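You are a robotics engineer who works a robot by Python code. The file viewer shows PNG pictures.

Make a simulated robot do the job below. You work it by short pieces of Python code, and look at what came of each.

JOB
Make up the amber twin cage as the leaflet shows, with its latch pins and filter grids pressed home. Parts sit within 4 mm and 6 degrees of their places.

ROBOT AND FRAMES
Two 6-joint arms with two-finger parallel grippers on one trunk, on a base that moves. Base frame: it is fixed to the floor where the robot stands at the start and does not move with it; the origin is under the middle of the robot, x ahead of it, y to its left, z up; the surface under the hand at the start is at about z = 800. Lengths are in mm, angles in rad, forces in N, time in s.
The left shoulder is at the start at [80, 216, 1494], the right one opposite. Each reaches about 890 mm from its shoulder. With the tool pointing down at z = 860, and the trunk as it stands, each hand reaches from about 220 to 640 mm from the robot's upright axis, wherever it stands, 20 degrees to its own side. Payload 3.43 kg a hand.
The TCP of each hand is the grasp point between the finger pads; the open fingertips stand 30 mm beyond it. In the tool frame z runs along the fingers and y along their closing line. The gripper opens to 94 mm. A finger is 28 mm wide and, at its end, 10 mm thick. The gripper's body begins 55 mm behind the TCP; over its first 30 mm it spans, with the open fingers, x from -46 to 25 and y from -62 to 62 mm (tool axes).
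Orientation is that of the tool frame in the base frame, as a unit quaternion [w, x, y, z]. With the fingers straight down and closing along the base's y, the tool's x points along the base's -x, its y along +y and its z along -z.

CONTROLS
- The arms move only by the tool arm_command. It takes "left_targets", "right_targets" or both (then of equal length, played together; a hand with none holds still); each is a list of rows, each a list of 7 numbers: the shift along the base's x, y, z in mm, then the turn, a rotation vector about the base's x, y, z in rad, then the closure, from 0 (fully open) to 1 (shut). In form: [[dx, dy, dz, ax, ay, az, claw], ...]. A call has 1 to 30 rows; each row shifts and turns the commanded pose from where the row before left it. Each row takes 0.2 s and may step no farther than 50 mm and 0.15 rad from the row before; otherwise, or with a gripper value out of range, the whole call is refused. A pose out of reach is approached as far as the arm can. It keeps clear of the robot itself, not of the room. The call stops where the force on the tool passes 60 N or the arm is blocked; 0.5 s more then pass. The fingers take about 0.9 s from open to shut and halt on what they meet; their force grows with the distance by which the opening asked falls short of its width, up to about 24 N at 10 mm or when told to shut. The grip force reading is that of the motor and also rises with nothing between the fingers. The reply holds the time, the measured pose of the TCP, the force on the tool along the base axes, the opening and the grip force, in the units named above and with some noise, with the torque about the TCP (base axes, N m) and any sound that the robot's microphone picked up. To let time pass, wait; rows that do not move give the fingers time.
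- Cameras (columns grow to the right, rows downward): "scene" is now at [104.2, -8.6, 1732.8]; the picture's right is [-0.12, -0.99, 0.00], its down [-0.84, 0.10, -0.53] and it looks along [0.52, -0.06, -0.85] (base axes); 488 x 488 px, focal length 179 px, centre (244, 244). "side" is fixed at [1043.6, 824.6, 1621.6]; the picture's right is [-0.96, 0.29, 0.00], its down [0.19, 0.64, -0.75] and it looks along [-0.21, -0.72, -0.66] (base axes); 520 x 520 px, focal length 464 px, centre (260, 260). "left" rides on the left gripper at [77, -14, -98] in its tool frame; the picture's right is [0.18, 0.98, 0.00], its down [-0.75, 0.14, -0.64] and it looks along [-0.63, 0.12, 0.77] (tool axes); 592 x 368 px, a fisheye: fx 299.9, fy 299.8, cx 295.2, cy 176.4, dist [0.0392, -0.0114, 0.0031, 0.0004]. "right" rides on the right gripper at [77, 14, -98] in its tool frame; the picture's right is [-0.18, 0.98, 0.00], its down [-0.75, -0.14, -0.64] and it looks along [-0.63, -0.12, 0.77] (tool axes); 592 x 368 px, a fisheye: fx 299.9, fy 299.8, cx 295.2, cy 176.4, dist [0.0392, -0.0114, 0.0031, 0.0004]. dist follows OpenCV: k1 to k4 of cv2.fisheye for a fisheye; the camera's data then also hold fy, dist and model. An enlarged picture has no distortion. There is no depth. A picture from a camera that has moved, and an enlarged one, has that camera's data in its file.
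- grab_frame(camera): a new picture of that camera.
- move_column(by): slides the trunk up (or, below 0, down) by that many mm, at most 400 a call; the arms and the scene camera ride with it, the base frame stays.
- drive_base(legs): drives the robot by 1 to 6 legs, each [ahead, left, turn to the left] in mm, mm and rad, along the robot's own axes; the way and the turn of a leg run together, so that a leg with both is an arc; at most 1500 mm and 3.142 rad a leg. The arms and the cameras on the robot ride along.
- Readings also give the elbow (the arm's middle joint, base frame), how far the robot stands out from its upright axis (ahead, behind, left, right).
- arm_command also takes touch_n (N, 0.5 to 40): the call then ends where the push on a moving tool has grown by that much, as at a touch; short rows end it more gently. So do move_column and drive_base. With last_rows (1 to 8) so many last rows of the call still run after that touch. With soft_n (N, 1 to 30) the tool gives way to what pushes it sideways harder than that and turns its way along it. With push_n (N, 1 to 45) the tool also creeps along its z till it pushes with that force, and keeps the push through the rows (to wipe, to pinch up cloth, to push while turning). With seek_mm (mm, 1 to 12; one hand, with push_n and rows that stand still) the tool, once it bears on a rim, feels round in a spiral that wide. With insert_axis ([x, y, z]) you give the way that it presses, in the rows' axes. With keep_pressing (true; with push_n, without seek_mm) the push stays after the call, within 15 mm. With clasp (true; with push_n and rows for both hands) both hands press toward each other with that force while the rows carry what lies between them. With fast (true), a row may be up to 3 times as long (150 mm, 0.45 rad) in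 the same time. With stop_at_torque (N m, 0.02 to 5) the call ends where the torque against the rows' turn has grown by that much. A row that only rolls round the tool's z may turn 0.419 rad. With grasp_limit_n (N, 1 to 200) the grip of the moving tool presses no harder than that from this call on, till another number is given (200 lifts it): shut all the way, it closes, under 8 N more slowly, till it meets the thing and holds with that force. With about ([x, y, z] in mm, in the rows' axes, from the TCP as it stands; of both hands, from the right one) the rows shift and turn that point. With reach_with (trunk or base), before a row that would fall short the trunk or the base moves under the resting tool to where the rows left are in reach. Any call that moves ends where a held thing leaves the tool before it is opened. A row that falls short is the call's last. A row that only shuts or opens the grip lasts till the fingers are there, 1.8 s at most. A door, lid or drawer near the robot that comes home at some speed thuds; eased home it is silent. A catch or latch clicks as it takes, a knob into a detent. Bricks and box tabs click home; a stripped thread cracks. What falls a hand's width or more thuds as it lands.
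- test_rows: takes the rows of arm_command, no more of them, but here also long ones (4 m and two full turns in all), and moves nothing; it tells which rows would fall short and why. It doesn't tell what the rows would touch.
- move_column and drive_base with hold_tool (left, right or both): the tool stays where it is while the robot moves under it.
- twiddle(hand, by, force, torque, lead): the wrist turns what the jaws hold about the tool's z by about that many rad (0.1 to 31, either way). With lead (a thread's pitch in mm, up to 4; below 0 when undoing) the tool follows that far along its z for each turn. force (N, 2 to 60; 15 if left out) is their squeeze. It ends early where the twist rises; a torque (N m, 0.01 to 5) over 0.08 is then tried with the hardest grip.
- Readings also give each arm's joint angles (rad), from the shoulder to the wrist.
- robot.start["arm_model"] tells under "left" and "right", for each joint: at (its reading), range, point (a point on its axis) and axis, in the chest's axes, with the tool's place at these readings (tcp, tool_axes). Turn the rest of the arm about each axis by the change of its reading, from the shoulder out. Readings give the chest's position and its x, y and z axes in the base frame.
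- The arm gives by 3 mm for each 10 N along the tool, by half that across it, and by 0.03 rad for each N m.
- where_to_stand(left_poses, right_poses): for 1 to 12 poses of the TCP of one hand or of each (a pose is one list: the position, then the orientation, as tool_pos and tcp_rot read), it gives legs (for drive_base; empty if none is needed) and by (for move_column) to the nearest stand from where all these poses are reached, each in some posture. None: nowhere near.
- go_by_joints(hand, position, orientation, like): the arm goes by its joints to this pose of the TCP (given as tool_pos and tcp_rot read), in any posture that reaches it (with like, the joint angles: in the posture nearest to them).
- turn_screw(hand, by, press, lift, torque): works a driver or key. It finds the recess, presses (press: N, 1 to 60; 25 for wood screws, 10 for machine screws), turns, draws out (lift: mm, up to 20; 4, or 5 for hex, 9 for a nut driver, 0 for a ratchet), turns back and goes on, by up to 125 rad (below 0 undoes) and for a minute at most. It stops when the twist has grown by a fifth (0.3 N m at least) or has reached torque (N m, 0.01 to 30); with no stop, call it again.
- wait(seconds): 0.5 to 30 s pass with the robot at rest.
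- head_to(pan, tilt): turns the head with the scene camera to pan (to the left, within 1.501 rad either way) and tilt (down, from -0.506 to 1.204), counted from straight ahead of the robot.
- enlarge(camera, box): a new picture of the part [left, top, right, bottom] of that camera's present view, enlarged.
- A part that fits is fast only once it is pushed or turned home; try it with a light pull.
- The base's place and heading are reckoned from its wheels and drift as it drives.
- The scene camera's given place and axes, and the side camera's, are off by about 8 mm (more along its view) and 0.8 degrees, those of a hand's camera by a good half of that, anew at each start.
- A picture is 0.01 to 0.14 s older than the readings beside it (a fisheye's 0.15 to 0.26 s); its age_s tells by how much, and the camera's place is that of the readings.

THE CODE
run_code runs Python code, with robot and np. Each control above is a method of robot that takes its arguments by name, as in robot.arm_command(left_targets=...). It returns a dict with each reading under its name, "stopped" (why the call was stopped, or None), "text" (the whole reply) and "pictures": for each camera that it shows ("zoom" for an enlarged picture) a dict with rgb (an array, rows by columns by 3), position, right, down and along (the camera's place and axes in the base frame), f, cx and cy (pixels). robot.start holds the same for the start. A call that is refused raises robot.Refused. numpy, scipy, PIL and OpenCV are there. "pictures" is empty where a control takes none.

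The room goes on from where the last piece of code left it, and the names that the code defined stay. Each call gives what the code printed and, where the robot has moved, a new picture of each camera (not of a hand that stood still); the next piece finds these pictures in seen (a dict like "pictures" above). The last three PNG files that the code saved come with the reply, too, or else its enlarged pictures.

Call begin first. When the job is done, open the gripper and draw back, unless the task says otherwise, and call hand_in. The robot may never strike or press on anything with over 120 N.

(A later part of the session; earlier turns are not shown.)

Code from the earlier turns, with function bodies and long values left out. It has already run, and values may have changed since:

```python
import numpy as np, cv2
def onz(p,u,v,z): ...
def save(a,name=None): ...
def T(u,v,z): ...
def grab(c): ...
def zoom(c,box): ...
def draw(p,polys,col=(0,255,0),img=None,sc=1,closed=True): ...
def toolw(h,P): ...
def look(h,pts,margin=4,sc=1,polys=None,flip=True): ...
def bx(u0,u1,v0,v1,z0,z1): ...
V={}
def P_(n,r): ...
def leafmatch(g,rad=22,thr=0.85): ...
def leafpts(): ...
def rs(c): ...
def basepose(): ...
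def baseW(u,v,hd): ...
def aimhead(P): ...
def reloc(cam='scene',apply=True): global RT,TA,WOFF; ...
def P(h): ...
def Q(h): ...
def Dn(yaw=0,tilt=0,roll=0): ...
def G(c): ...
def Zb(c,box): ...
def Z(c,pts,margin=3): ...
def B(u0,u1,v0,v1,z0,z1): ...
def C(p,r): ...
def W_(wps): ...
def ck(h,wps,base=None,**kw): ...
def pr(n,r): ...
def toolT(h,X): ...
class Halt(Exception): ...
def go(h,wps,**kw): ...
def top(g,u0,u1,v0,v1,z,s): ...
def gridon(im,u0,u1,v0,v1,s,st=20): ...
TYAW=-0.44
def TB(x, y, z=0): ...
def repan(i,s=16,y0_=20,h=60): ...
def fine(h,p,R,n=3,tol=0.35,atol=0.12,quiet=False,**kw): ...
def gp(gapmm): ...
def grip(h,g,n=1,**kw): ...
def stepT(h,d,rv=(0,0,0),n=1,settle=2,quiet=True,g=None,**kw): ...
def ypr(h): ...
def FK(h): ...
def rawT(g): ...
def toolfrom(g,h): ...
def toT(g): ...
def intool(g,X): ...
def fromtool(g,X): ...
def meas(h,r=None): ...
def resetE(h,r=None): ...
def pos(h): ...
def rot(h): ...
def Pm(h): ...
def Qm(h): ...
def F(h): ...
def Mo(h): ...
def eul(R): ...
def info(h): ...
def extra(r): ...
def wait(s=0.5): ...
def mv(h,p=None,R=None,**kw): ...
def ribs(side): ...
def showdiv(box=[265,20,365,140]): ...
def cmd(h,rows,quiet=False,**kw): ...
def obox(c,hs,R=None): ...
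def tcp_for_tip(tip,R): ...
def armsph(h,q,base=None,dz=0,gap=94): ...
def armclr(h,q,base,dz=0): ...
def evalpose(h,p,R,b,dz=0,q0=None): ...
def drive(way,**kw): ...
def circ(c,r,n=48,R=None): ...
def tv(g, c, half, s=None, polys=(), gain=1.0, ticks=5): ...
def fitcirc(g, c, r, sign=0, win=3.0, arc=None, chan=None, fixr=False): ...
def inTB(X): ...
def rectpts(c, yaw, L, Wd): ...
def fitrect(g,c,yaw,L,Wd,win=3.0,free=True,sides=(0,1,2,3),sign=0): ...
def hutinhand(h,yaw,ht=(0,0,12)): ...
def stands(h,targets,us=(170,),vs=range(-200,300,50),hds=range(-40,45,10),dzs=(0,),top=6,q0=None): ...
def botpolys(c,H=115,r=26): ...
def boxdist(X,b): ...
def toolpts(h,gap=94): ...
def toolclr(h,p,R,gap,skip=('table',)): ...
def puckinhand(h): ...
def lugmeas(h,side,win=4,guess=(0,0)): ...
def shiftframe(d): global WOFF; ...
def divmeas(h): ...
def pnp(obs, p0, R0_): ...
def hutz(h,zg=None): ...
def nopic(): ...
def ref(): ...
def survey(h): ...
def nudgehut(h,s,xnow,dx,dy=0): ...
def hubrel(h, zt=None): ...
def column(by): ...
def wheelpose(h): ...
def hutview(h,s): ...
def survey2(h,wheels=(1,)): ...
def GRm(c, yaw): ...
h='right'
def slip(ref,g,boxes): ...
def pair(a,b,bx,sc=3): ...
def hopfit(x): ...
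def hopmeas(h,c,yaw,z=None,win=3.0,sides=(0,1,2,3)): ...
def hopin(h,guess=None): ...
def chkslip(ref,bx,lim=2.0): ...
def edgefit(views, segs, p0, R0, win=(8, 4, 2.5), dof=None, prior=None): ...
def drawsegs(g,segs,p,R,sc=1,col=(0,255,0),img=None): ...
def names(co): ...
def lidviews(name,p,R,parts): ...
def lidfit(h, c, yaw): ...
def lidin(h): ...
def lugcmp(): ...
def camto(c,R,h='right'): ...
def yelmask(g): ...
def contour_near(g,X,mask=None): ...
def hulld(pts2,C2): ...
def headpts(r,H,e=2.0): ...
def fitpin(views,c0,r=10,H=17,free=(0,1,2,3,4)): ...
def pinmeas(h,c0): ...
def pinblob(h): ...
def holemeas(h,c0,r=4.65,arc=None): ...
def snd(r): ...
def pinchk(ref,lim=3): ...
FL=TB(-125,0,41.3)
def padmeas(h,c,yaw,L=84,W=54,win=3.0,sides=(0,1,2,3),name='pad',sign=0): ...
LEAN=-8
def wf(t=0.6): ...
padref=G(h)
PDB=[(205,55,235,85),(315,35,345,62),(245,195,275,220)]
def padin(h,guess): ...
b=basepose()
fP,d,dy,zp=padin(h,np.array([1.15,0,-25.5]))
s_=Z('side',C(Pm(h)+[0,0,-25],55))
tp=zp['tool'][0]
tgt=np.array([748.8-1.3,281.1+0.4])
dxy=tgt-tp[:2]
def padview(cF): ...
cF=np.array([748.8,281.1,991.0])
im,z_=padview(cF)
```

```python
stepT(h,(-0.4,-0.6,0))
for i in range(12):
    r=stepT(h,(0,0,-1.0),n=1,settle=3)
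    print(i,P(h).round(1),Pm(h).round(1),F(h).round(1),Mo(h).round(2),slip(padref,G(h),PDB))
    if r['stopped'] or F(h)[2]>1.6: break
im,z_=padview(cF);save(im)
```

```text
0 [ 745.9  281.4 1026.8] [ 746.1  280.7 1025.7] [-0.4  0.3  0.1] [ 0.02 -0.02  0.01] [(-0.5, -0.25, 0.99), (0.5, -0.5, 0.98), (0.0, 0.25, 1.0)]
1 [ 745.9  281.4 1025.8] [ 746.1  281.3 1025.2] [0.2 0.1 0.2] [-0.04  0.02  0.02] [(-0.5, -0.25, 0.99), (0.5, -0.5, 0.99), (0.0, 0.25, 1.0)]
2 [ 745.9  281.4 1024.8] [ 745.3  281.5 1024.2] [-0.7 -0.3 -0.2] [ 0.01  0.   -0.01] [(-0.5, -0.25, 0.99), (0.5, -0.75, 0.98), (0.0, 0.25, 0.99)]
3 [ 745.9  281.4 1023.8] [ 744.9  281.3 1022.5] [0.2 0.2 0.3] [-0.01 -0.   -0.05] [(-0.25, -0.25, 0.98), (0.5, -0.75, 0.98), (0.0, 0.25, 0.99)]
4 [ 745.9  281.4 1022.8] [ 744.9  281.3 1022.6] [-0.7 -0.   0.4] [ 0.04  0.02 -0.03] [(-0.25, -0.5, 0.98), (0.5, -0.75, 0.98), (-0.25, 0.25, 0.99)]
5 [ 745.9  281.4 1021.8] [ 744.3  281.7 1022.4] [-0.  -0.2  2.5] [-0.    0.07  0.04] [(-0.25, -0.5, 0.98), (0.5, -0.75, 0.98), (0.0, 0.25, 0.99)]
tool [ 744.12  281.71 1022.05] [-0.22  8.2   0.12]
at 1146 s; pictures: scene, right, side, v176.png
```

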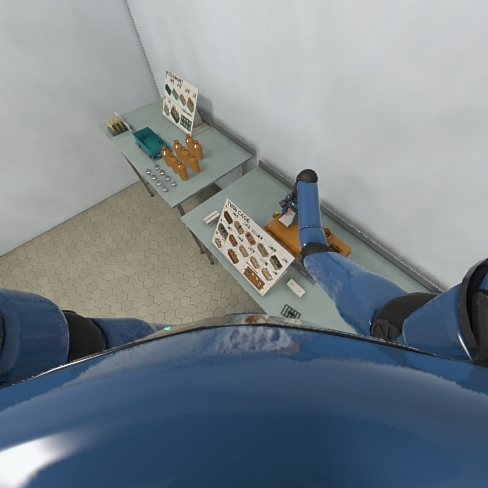

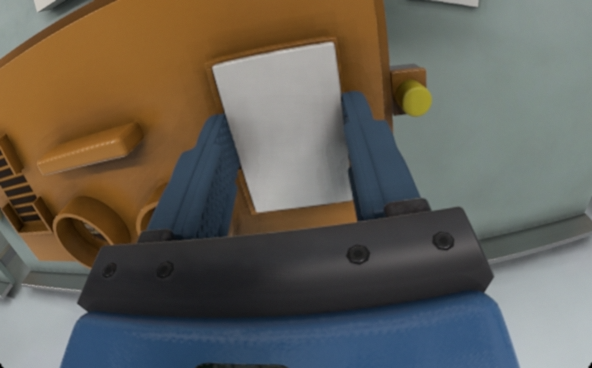

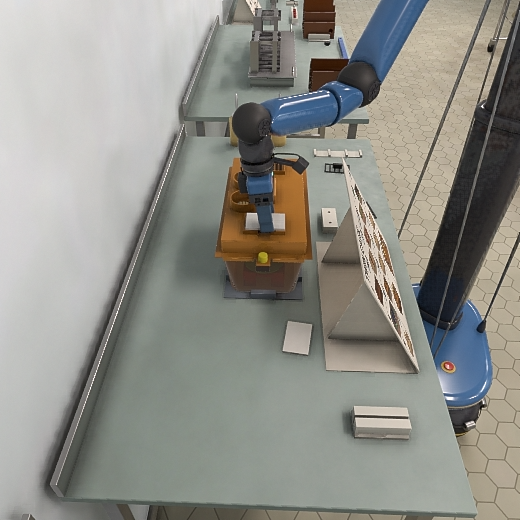

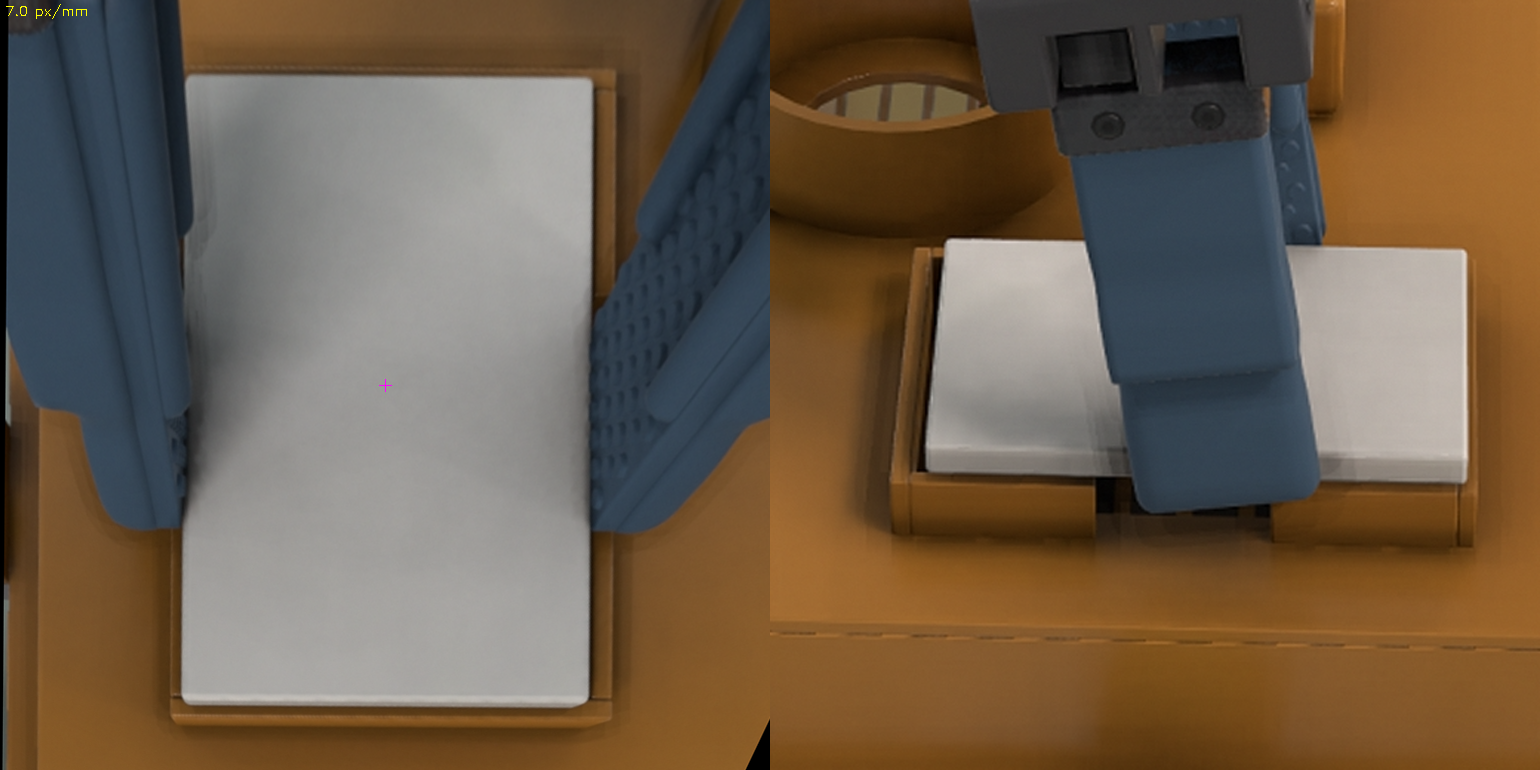

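```python
stepT(h,(0,0,2.0));stepT(h,(1.8,-1.35,0),settle=3,quiet=False)
im,z_=padview(cF);save(im)
```

```text
right cmd [ 747.3  280.  1023.7] meas [ 746.3  279.6 1023.7] ypr [-0.3  8.  -0. ] F [ 0.3 -0.1 -0.3] M [0.03 0.03 0.01] gap 55.1 gf 24.0 t 1147.1
tool [ 745.75  279.4  1023.48] [-0.33  8.02 -0.06]
at 1147 s; pictures: scene, side, v177.png
```

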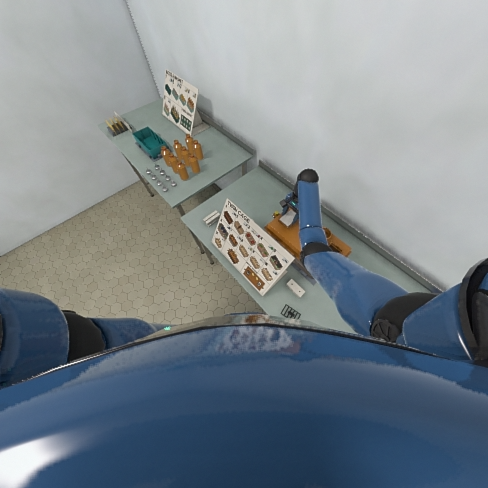

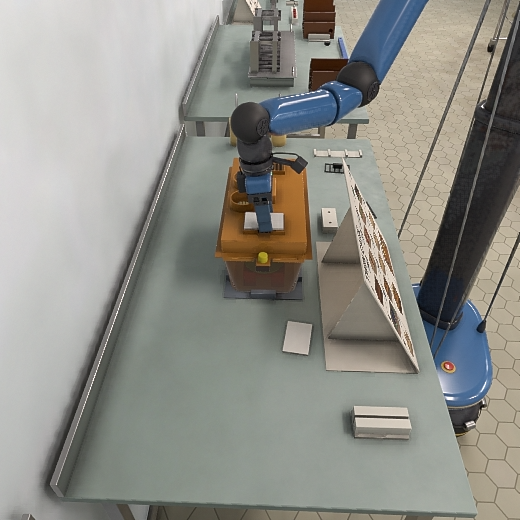

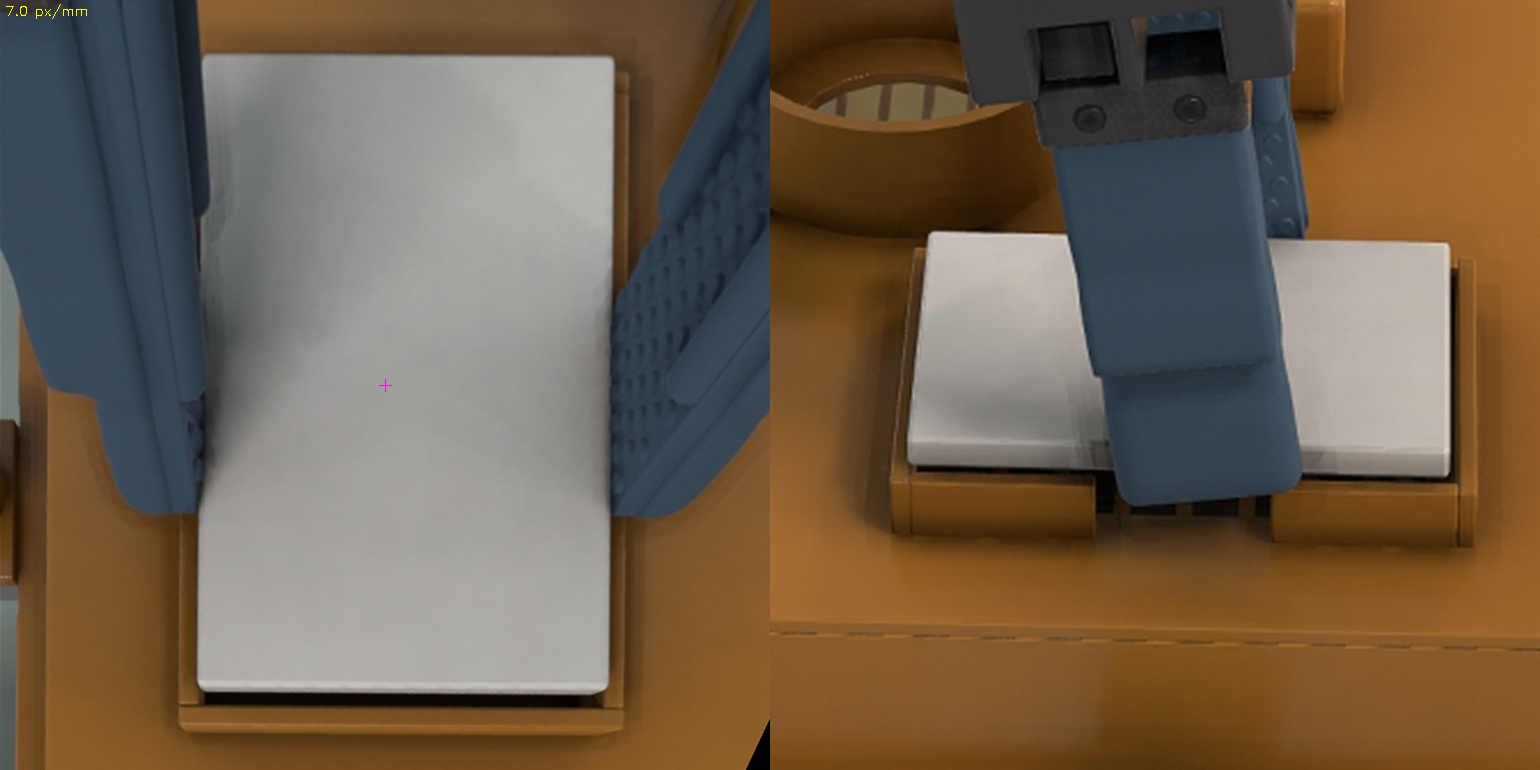

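```python
def sidepad(cF):
    s_=Z('side',C(cF+[0,0,3],52));im=cv2.resize(s_['rgb'],(770,770),interpolation=cv2.INTER_CUBIC)
    hsv=cv2.cvtColor(im,cv2.COLOR_RGB2HSV);m=(hsv[...,1]<40)&(hsv[...,2]>110);m[:380]=0;m[520:]=0;m[:,:100]=0
    m=cv2.morphologyEx(m.astype(np.uint8),cv2.MORPH_OPEN,np.ones((5,5),np.uint8));xs=np.where(m.any(0))[0];return xs.min(),xs.max()+1
print(sidepad(cF))
stepT(h,(-0.4,-0.4,-1.0),settle=3,quiet=False);a=sidepad(cF);print(a,'du',(415-np.mean(a))/6.4)
im,z_=padview(cF);save(im)
```

```text
(np.int64(138), np.int64(680))
right cmd [ 746.9  279.6 1022.7] meas [ 747.1  280.4 1022.6] ypr [-0.3  8.   0.1] F [-0.2  2.7  0.6] M [ 0.03 -0.    0.01] gap 55.1 gf 23.7 t 1148.0
(np.int64(140), np.int64(681)) du 0.703125
tool [ 746.9   280.67 1022.21] [-0.23  8.05  0.1 ]
at 1148 s; pictures: scene, side, v178.png
```

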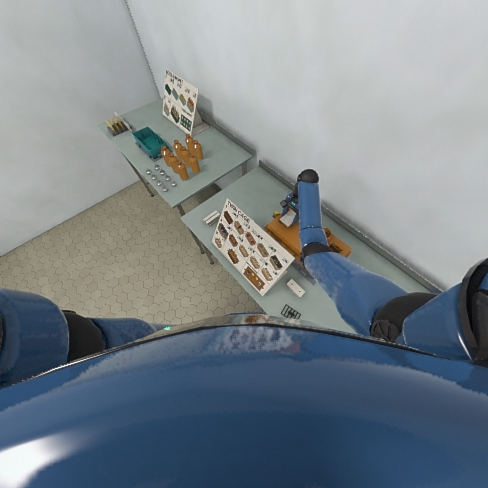

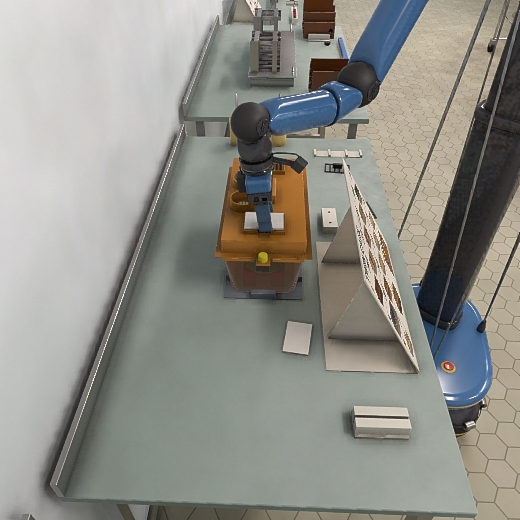

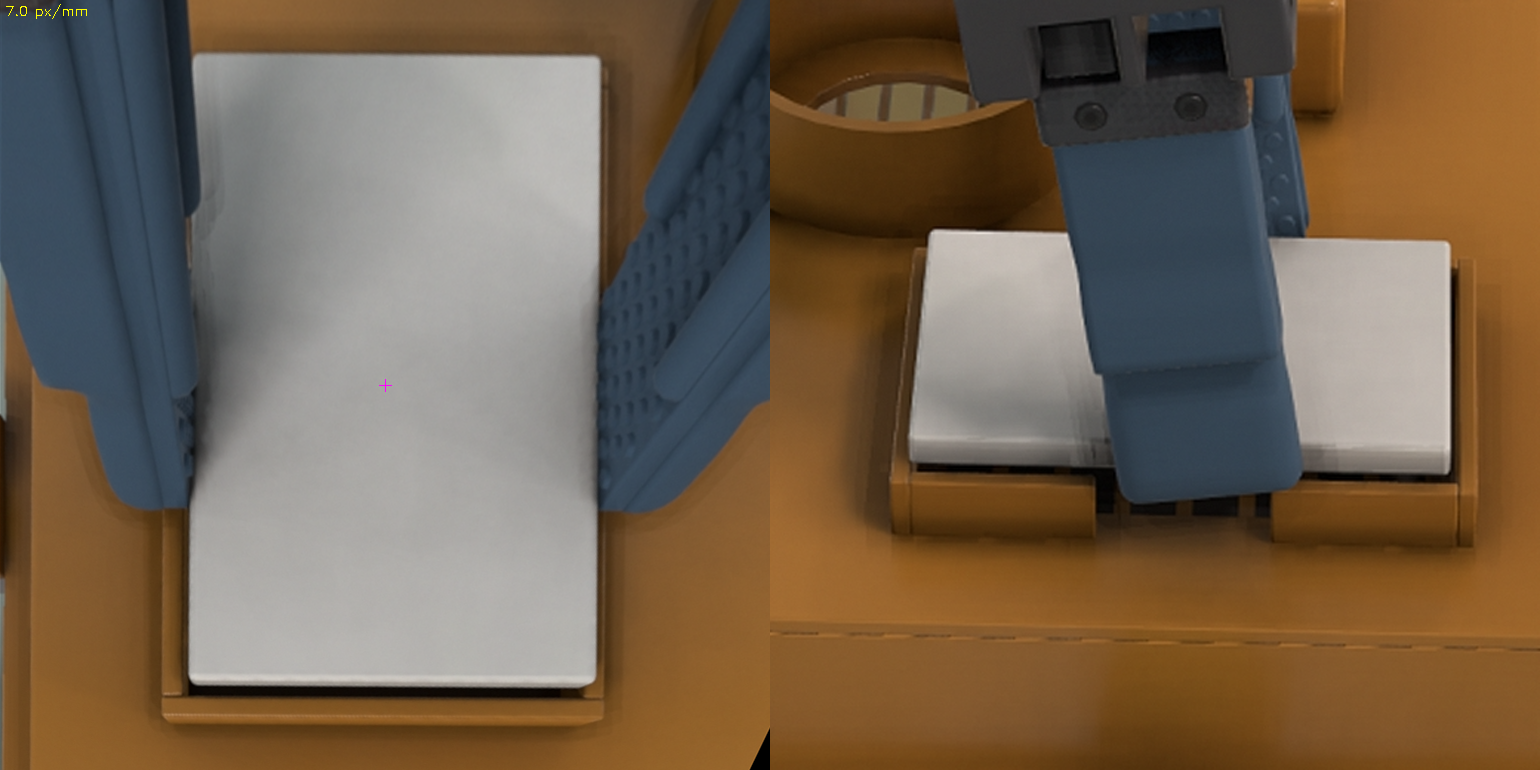

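```python
du=0.7
for i in range(8):
    r=stepT(h,(float(np.clip(-0.35*du,-0.4,0.4)),0.4 if i==0 else 0,-0.9),settle=3)
    a=sidepad(cF);du=(415-np.mean(a))/6.4;f_=wf(0.5)
    print(i,P(h).round(1),Pm(h).round(1),f_.round(1),Mo(h).round(2),'du %.2f'%du,slip(padref,G(h),PDB))
    if f_[2]>1.6 or np.abs(f_[:2]).max()>3: break
im,z_=padview(cF);save(im)
```

```text
0 [ 746.7  280.  1021.8] [ 747.1  280.5 1022.6] [ 0.5 -0.7  0.4] [-0.03  0.    0.  ] du 0.78 [(-0.5, -0.25, 0.98), (0.25, -0.5, 0.97), (0.0, 0.25, 1.0)]
1 [ 746.4  280.  1020.9] [ 746.3  279.7 1020.5] [ 1.1 -0.5 -0.2] [-0.02 -0.01  0.01] du -0.47 [(-0.25, 0.0, 0.99), (0.0, -0.25, 0.98), (-0.25, 0.25, 0.99)]
2 [ 746.6  280.  1020. ] [ 747.3  280.3 1020.3] [ 0.  -0.4 -0.7] [ 0.04 -0.02 -0.03] du 0.08 [(-0.25, 0.0, 0.99), (0.25, 0.0, 0.97), (-0.25, 0.25, 0.99)]
3 [ 746.6  280.  1019.1] [ 746.9  280.4 1019.4] [-0.2 -0.2  1.2] [-0.01  0.01  0.02] du 0.16 [(-0.25, 0.5, 0.98), (0.25, 0.25, 0.97), (-0.25, 0.5, 0.99)]
4 [ 746.5  280.  1018.2] [ 746.9  280.4 1019.4] [0.3 0.4 0.8] [ 0.    0.02 -0.01] du 0.16 [(-0.25, 0.5, 0.98), (0.25, 0.25, 0.97), (-0.25, 0.5, 0.99)]
5 [ 746.4  280.  1017.3] [ 746.8  280.2 1019.4] [1.4 1.7 2.4] [ 0.01 -0.03  0.01] du 0.08 [(-0.25, 0.5, 0.98), (0.25, 0.25, 0.97), (-0.25, 0.25, 0.99)]
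tool [ 746.68  280.55 1019.46] [-0.26  7.94  0.  ]
at 1156 s; pictures: scene, right, side, v179.png
```

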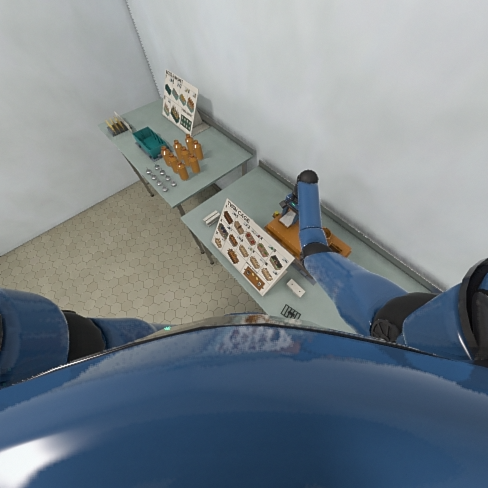

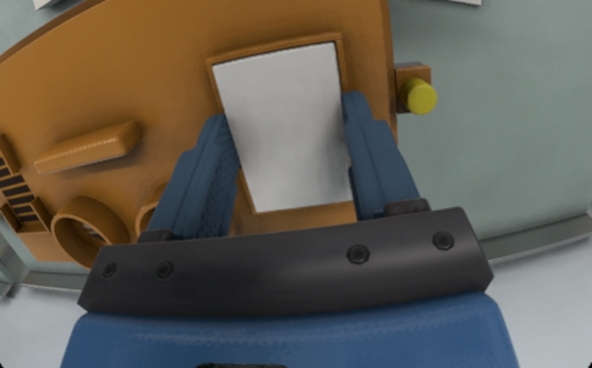

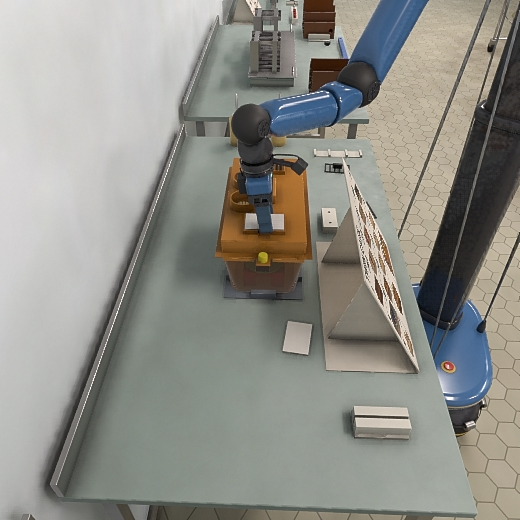

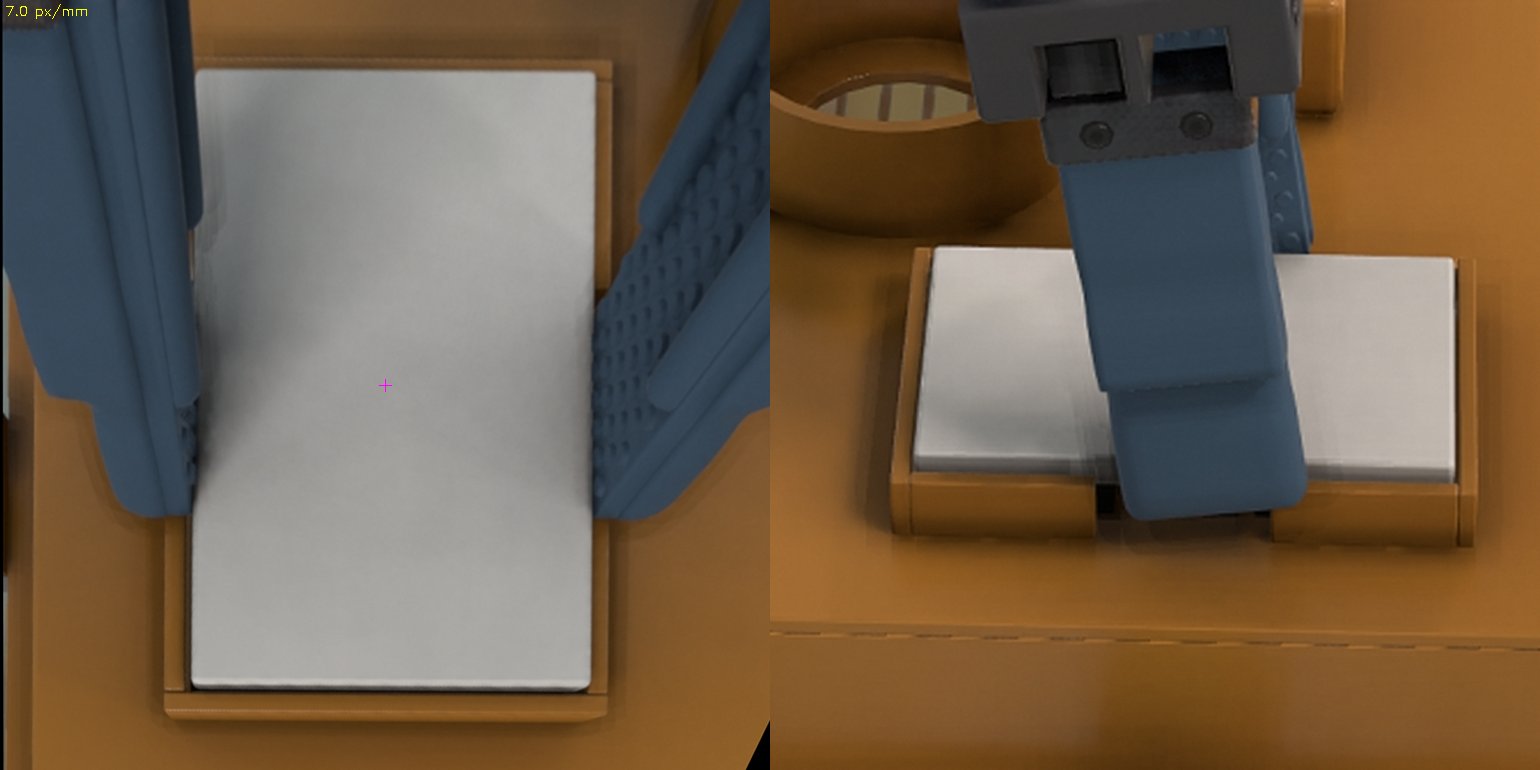

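```python
stepT(h,(0,0,2.0),settle=3,quiet=False)
grip(h,gp(60),2);wait(0.5)
stepT(h,(0,0,25),n=4,quiet=False)
im,z_=padview(cF);save(im)
f,d,dy,z_=padmeas(h,np.array([cF[0],cF[1],985]),TYAW,L=85,W=55.3,win=2,sign=-1)
```

```text
right cmd [ 746.4  280.  1019.3] meas [ 746.2  279.6 1019.1] ypr [-0.3  7.9 -0. ] F [0.9 1.9 0.9] M [-0.01 -0.03  0.02] gap 55.1 gf 23.8 t 1157.3
right cmd [ 746.4  280.  1019.3] meas [ 746.5  279.1 1019.6] ypr [-0.2  8.  -0. ] F [-0.1 -0.1  0.9] M [-0.02 -0.01  0.02] gap 59.9 gf 0.2 t 1158.7
right cmd [ 746.2  279.5 1044.2] meas [ 745.7  278.1 1043.8] ypr [-0.3  8.  -0. ] F [ 0.4  0.1 -0.2] M [-0.01  0.03 -0.01] gap 60.0 gf 0.1 t 1160.5
tool [ 745.28  278.37 1043.61] [-0.36  7.99 -0.05]
pad [747.81 278.91 985.  ] yaw -0.84 L 84.9 W 55.2 q 0.90 | -TCP [  2.53   0.54 -58.61] dyaw -0.47
at 1161 s; pictures: scene, right, side, v180.png
```

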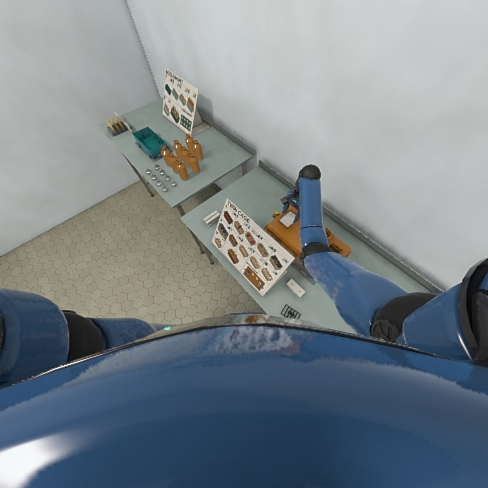

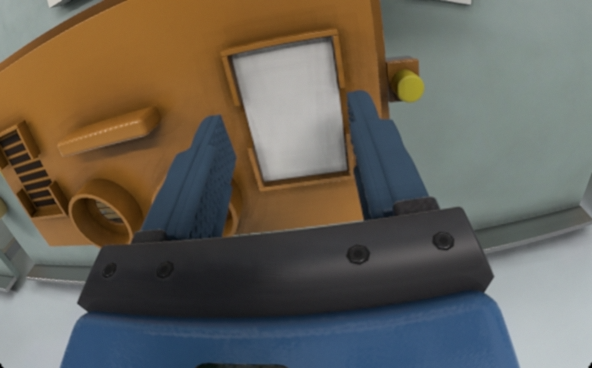

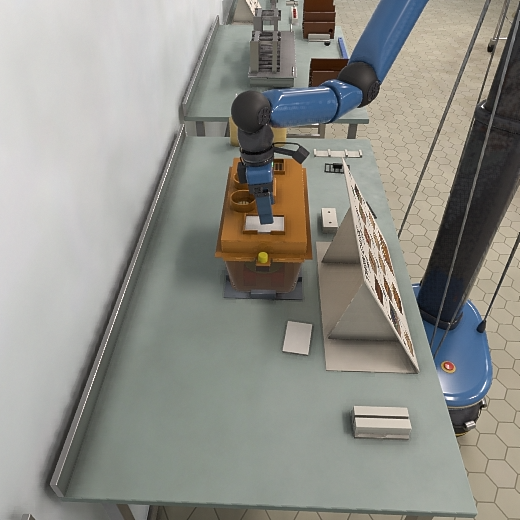

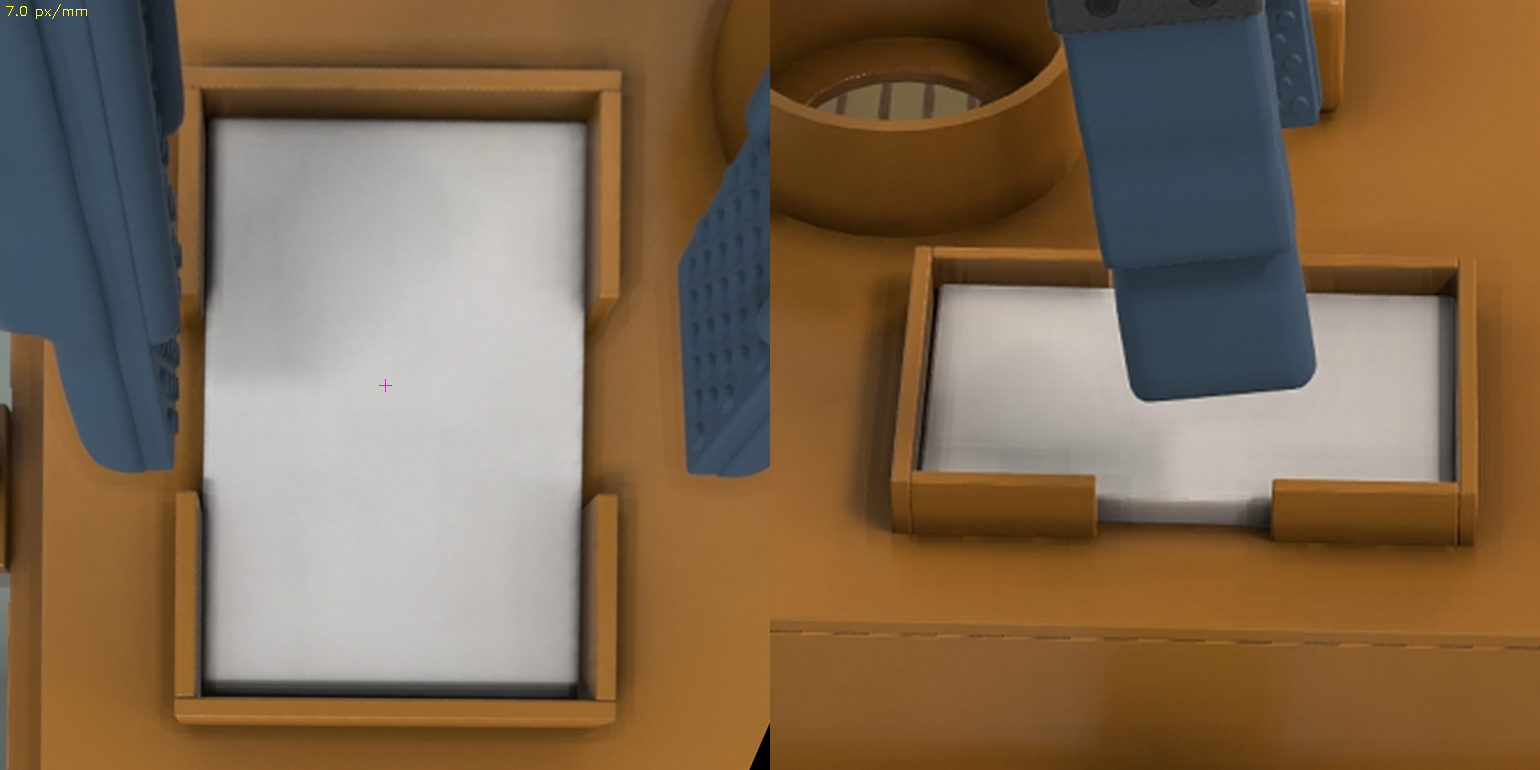

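```python
go(h,[((756,290,1056),Dn(0,-4))],gap=60,verbose=False,mind=10)
grip(h,gp(40))
drive([(168,300,50)],mind=18)
try:
    aimhead(T(490,330,930));reloc()
except Exception as e: print('reloc',e)
print(P(h))
RB=Dn(0,-32)
W=[((765,560,1000),Dn(0,-10)),((745,510,930),Dn(0,-22)),((715,478,880),RB)]
print(ck(h,W+[((690,462,836),RB)],gap=40,skip=('table',)))
go(h,W,gap=40,verbose=False)
zB=Z(h,B(630,712,400,505,801,808));save(zB['rgb'])
sd=V['side_pads'];print([onz(sd,x/2,y/2,807).round(1) for x,y in((686,248),(918,281),(879,571),(634,534))],[onz(sd,x/2,y/2,807).round(1) for x,y in((153,528),(533,543),(525,751),(131,736))])
```

```text
right cmd [ 755.7  290.  1056.2] meas [ 754.8  290.1 1056.7] ypr [-0.2  4.2  0.2] F [ 0.1  0.6 -0.9] M [0.04 0.03 0.03] gap 60.0 gf 0.0 t 1161.2
right cmd [ 755.7  290.  1056.2] meas [ 755.7  289.4 1056.7] ypr [-0.2  4.2  0.2] F [-0.4 -0.4 -1. ] M [-0.01  0.02  0.  ] gap 40.1 gf 0.1 t 1162.0
legs [[244.82, 205.47, 0.0]] clear (25, 'sockL', 'finger', 'right')
stopped: None base [157.5 302.2  50.7]
reloc n 47 shift [-1.8  1.2] deg -0.05 res 0.06
base [159.3 300.9  50.7]
[ 747.727  614.439 1057.252]
[ 765.  560. 1000.] err 0.0 mar 0.16 [ 0.21  0.53  0.    1.13  0.11 -1.8   0.69] clr (83, 'leaf', 'fore')
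[745. 510. 930.] err 0.0 mar 0.23 [ 0.31  0.53  0.    0.86  0.21 -1.72  0.57] clr (70, 'leaf', 'fore')
[715. 478. 880.] err 0.0 mar 0.32 [ 0.37  0.63  0.    0.47  0.27 -1.59  0.46] clr (49, 'llugL', 'body')
[690. 462. 836.] err 3.0 mar 0.18 [ 0.37  0.67  0.    0.22  0.27 -1.38  0.4 ] clr (32, 'llugL', 'body')
False
right cmd [714.4 479.1 881.7] meas [713.8 480.2 883.4] ypr [ 0.3 32.   0.1] F [ 0.4 -0.2 -0.8] M [-0.    0.01  0.03] gap 40.1 gf 0.1 t 1170.2
[array([686.6, 405. , 807. ]), array([631.2, 413.8, 807. ]), array([644.6, 499.2, 807. ]), array([699.7, 490.5, 807. ])] [array([808.8, 492. , 807. ]), array([722.6, 493.7, 807. ]), array([723.7, 549.3, 807. ]), array([809.5, 548. , 807. ])]
at 1170 s; pictures: scene, right, left, side, v181.png
```

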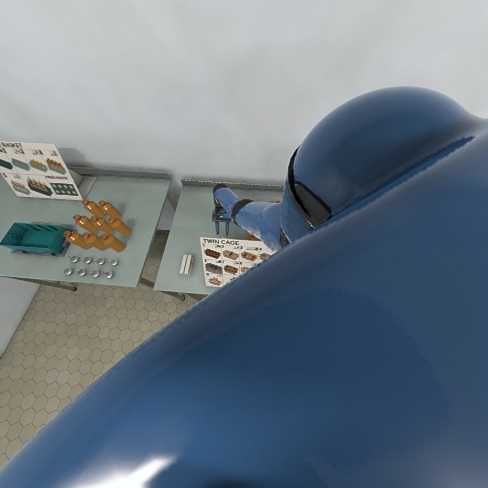

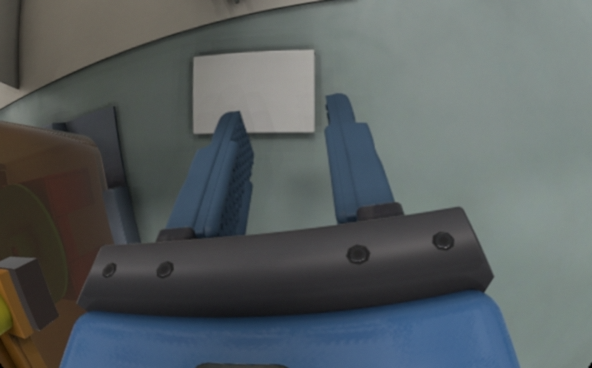

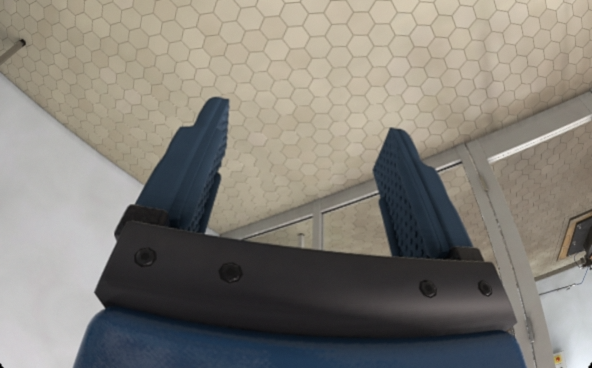

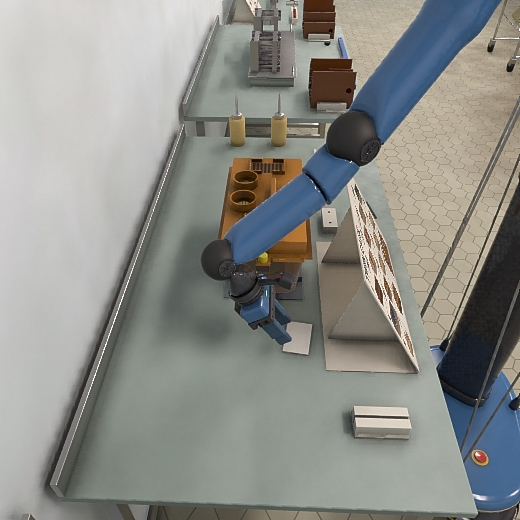

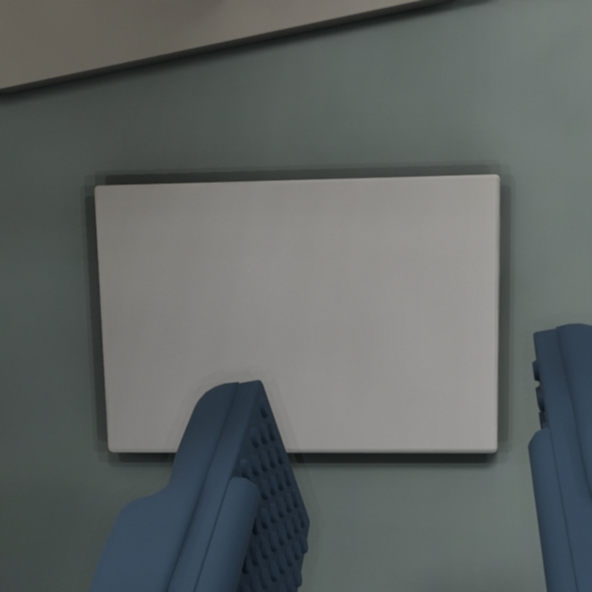

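```python
f,d,dy,z_=padmeas(h,(669.5,452.5,806.5),81,L=85,W=55.3,win=4,sign=-1,sides=(0,1,2))
pB=f[0].copy()
def dragpose(s,dz=0):
    R=Dn(0,-32+24*s);e=np.array([pB[0]+8+92*s,pB[1]+2+55*s,807+dz])
    return e-27*R[:,2]+11*R[:,0]+[0,0,3],R
for dzz in(-10,-20,-30):
    print(dzz);ck(h,[dragpose(0,30),dragpose(0)]+[dragpose(s) for s in(0.25,0.5,0.75,1)]+[dragpose(1,40)],gap=40,skip=('table',),dz=dzz)
```

```text
pad [668.72 452.18 806.5 ] yaw 81.14 L 86.7 W 55.3 q 1.00 | -TCP [-44.82 -27.89 -77.4 ] dyaw 80.87
-10
[682. 454. 869.] err 0.0 mar 0.26 [ 0.38  0.4   0.    0.85  0.27 -1.75  0.49] clr (13, 'leaf', 'fore')
[682. 454. 839.] err 0.0 mar 0.41 [ 0.38  0.49  0.    0.61  0.26 -1.59  0.45] clr (22, 'leaf', 'fore')
[702. 468. 839.] err 0.0 mar 0.48 [ 0.35  0.49  0.    0.64  0.23 -1.53  0.48] clr (26, 'leaf', 'fore')
[722. 482. 839.] err 0.0 mar 0.55 [ 0.33  0.5   0.    0.65  0.18 -1.45  0.51] clr (29, 'leaf', 'fore')
[742. 495. 839.] err 0.0 mar 0.60 [ 0.3   0.52  0.    0.63  0.14 -1.37  0.54] clr (34, 'leaf', 'fore')
[762. 509. 838.] err 0.0 mar 0.56 [ 0.28  0.55  0.    0.59  0.08 -1.26  0.58] clr (40, 'leaf', 'fore')
[762. 509. 878.] err 0.0 mar 0.54 [ 0.28  0.46  0.    0.89  0.08 -1.47  0.6 ] clr (31, 'leaf', 'fore')
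-20
[682. 454. 869.] err 0.0 mar 0.21 [ 0.38  0.39  0.    0.92  0.27 -1.79  0.51] clr (4, 'leaf', 'fore')
[682. 454. 839.] err 0.0 mar 0.35 [ 0.38  0.45  0.    0.7   0.26 -1.65  0.47] clr (11, 'leaf', 'fore')
[702. 468. 839.] err 0.0 mar 0.42 [ 0.35  0.46  0.    0.73  0.23 -1.59  0.49] clr (14, 'leaf', 'fore')
[722. 482. 839.] err 0.0 mar 0.50 [ 0.33  0.48  0.    0.73  0.18 -1.51  0.52] clr (18, 'leaf', 'fore')
[742. 495. 839.] err 0.0 mar 0.58 [ 0.3   0.49  0.    0.72  0.14 -1.42  0.55] clr (23, 'leaf', 'fore')
[762. 509. 838.] err 0.0 mar 0.65 [ 0.28  0.52  0.    0.69  0.08 -1.32  0.58] clr (28, 'leaf', 'fore')
[762. 509. 878.] err 0.0 mar 0.50 [ 0.28  0.45  0.    0.95  0.08 -1.51  0.6 ] clr (23, 'leaf', 'fore')
-30
[682. 454. 869.] err 0.0 mar 0.17 [ 0.38  0.37  0.    0.97  0.27 -1.83  0.52] clr (-5, 'leaf', 'fore')
[682. 454. 839.] err 0.0 mar 0.30 [ 0.38  0.43  0.    0.78  0.27 -1.7   0.48] clr (0, 'leaf', 'fore')
[702. 468. 839.] err 0.0 mar 0.37 [ 0.35  0.44  0.    0.8   0.23 -1.64  0.51] clr (4, 'leaf', 'fore')
[722. 482. 839.] err 0.0 mar 0.45 [ 0.33  0.45  0.    0.81  0.18 -1.56  0.53] clr (8, 'leaf', 'fore')
[742. 495. 839.] err 0.0 mar 0.53 [ 0.3   0.47  0.    0.79  0.13 -1.47  0.56] clr (13, 'leaf', 'fore')
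[762. 509. 838.] err 0.0 mar 0.63 [ 0.28  0.5   0.    0.76  0.08 -1.38  0.59] clr (18, 'leaf', 'fore')
[762. 509. 878.] err 0.0 mar 0.46 [ 0.28  0.44  0.    1.    0.08 -1.55  0.6 ] clr (15, 'leaf', 'fore')
at 1170 s; pictures: 2826_zoom.png
```

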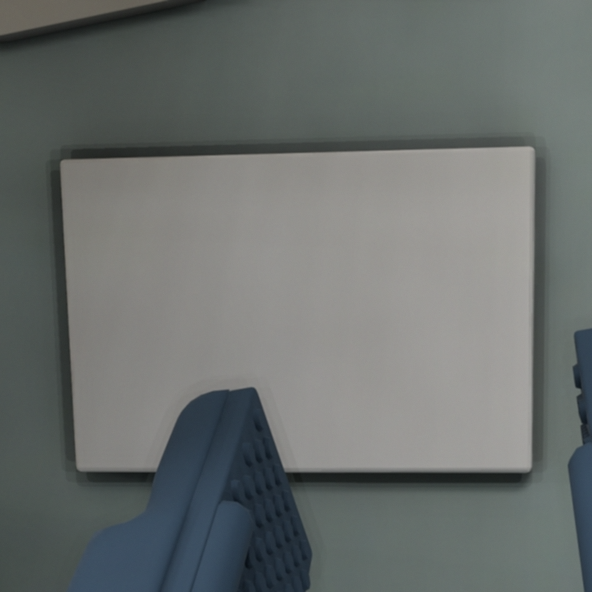

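```python
print(ck(h,[dragpose(0,12),dragpose(0)]+[dragpose(s) for s in(0.25,0.5,0.75,1)]+[dragpose(1,40)],gap=40,skip=('table',)))
go(h,[dragpose(0,10)],gap=40,skip=('table',),verbose=False)
r=stepT(h,(0,0,-14),n=14,touch_n=2.5,quiet=False)
print(wf().round(1),P(h).round(1),Pm(h).round(1))
z_=Z(h,B(630,712,400,505,801,808));save(z_['rgb'])
```

```text
[682. 454. 851.] err 0.0 mar 0.39 [ 0.38  0.48  0.    0.63  0.26 -1.61  0.45] clr (25, 'llugL', 'body')
[682. 454. 839.] err 0.0 mar 0.44 [ 0.38  0.54  0.    0.48  0.26 -1.52  0.43] clr (25, 'llugL', 'body')
[702. 468. 839.] err 0.0 mar 0.49 [ 0.35  0.54  0.    0.52  0.23 -1.46  0.46] clr (39, 'llugL', 'body')
[722. 482. 839.] err 0.0 mar 0.50 [ 0.33  0.55  0.    0.54  0.19 -1.39  0.5 ] clr (43, 'leaf', 'fore')
[742. 495. 839.] err 0.0 mar 0.49 [ 0.3   0.57  0.    0.52  0.14 -1.3   0.53] clr (48, 'leaf', 'fore')
[762. 509. 838.] err 0.0 mar 0.43 [ 0.28  0.6   0.    0.47  0.09 -1.19  0.57] clr (56, 'leaf', 'fore')
[762. 509. 878.] err 0.0 mar 0.58 [ 0.28  0.48  0.    0.83  0.08 -1.42  0.59] clr (40, 'leaf', 'fore')
True
right cmd [681.9 454.5 848.4] meas [682.4 455.2 847.7] ypr [ 0.2 32.  -0. ] F [-0.5 -0.7  0.3] M [ 0.03 -0.01  0.  ] gap 40.1 gf 0.0 t 1171.4
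STOPPED: touch row 10/16
right cmd [681.9 454.5 838.8] meas [681.4 453.1 838.8] ypr [ 0.2 32.   0.1] F [0.6 0.9 1.3] M [-0.06  0.01  0.  ] gap 39.9 gf 0.1 t 1174.0
[0.  0.2 0.4] [681.9 454.5 838.8] [681.4 453.1 838.8]
at 1175 s; pictures: scene, right, side, v182.png
```

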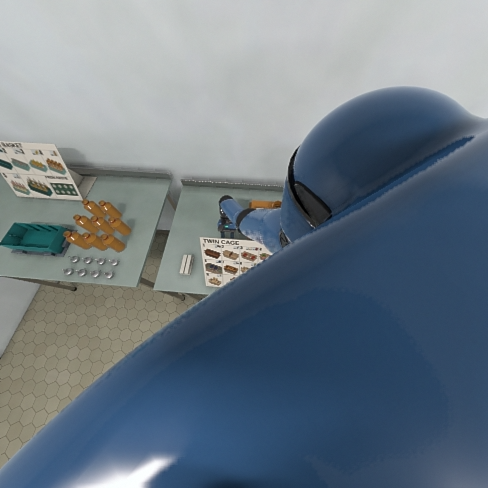

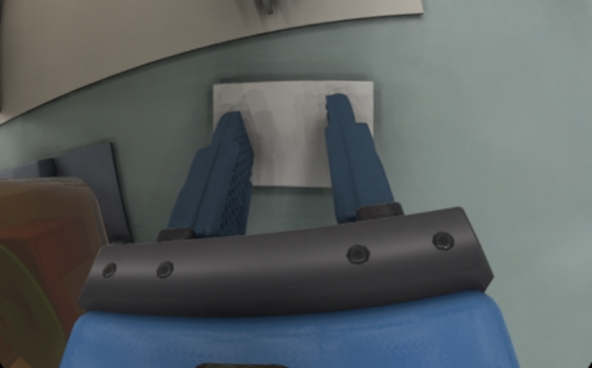

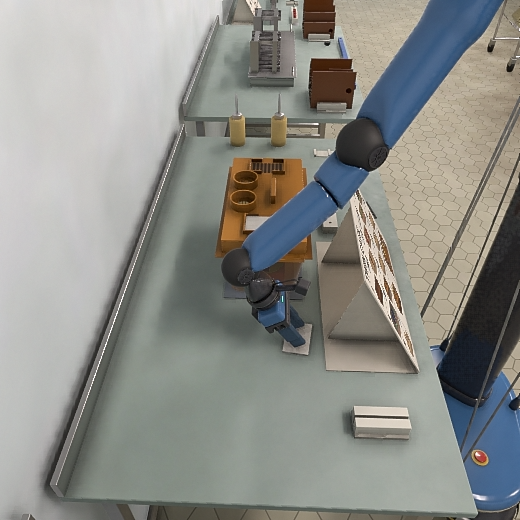

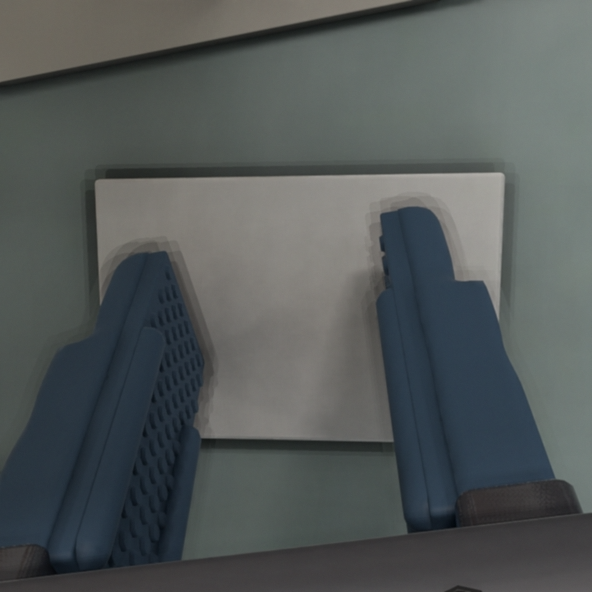

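```python
dzp=-1.6
def dragto(s0,s1,n):
    global dzp
    for s in np.linspace(s0,s1,n+1)[1:]:
        p_,R_=dragpose(s,dzp);mv(h,p_,R_,step=3,astep=0.02,quiet=True)
        f_=F(h);print('%.2f'%s,Pm(h).round(1),f_.round(1),'dz %.1f'%dzp)
        if f_[2]<1.8: dzp-=0.6
        if f_[2]>5: dzp+=0.7
        if np.linalg.norm(f_)>14: raise Halt('force')
dragto(0,0.33,5)
```

```text
0.07 [687.2 456.5 838.8] [-1.4 -0.5  6. ] dz -1.6
0.13 [691.4 459.4 838.2] [-1.6 -0.2  6.4] dz -0.9
0.20 [696.4 463.6 837.8] [-0.7 -0.4  3.8] dz -0.2
0.26 [703.2 467.5 839.1] [-0.  -0.3  1. ] dz -0.2
0.33 [708.4 469.4 839.3] [ 0.7 -0.1 -0.1] dz -0.8
at 1180 s; pictures: scene, right, side
```

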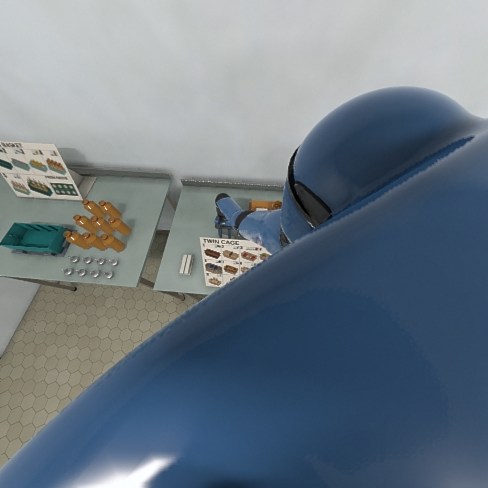

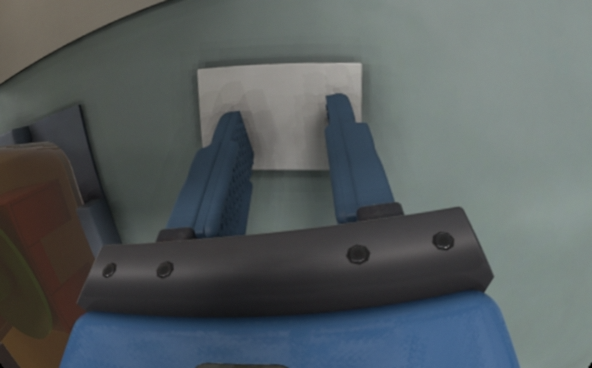

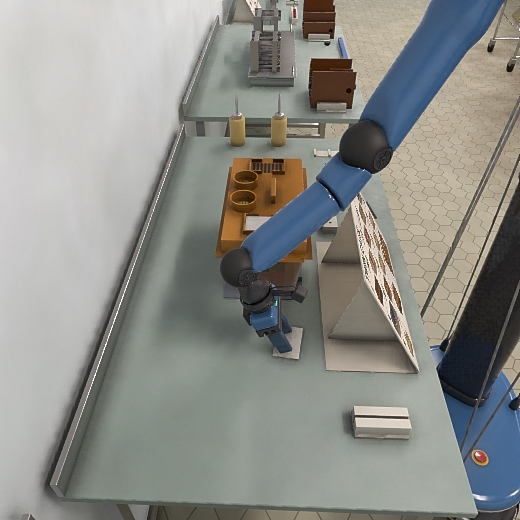

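```python
stepT(h,(0,0,5),n=2)
f,d,dy,z_=padmeas(h,(692,465,806.5),81,L=85,W=55.3,win=5,sign=-1,sides=(0,2,3))
save(draw(z_,[rectpts(f[0],f[1],f[2],f[3])]))
print(dragpose(0.33))
```

```text
pad [691.54 466.01 806.5 ] yaw 81.15 L 85.2 W 55.3 q 0.98 | -TCP [-14.9   -4.66 -35.76] dyaw 81.36
(array([708.055, 472.325, 839.138]), array([[-0.913,  0.   , -0.408],
       [ 0.   ,  1.   ,  0.   ],
       [ 0.408,  0.   , -0.913]]))
at 1181 s; pictures: scene, right, side, v183.png
```

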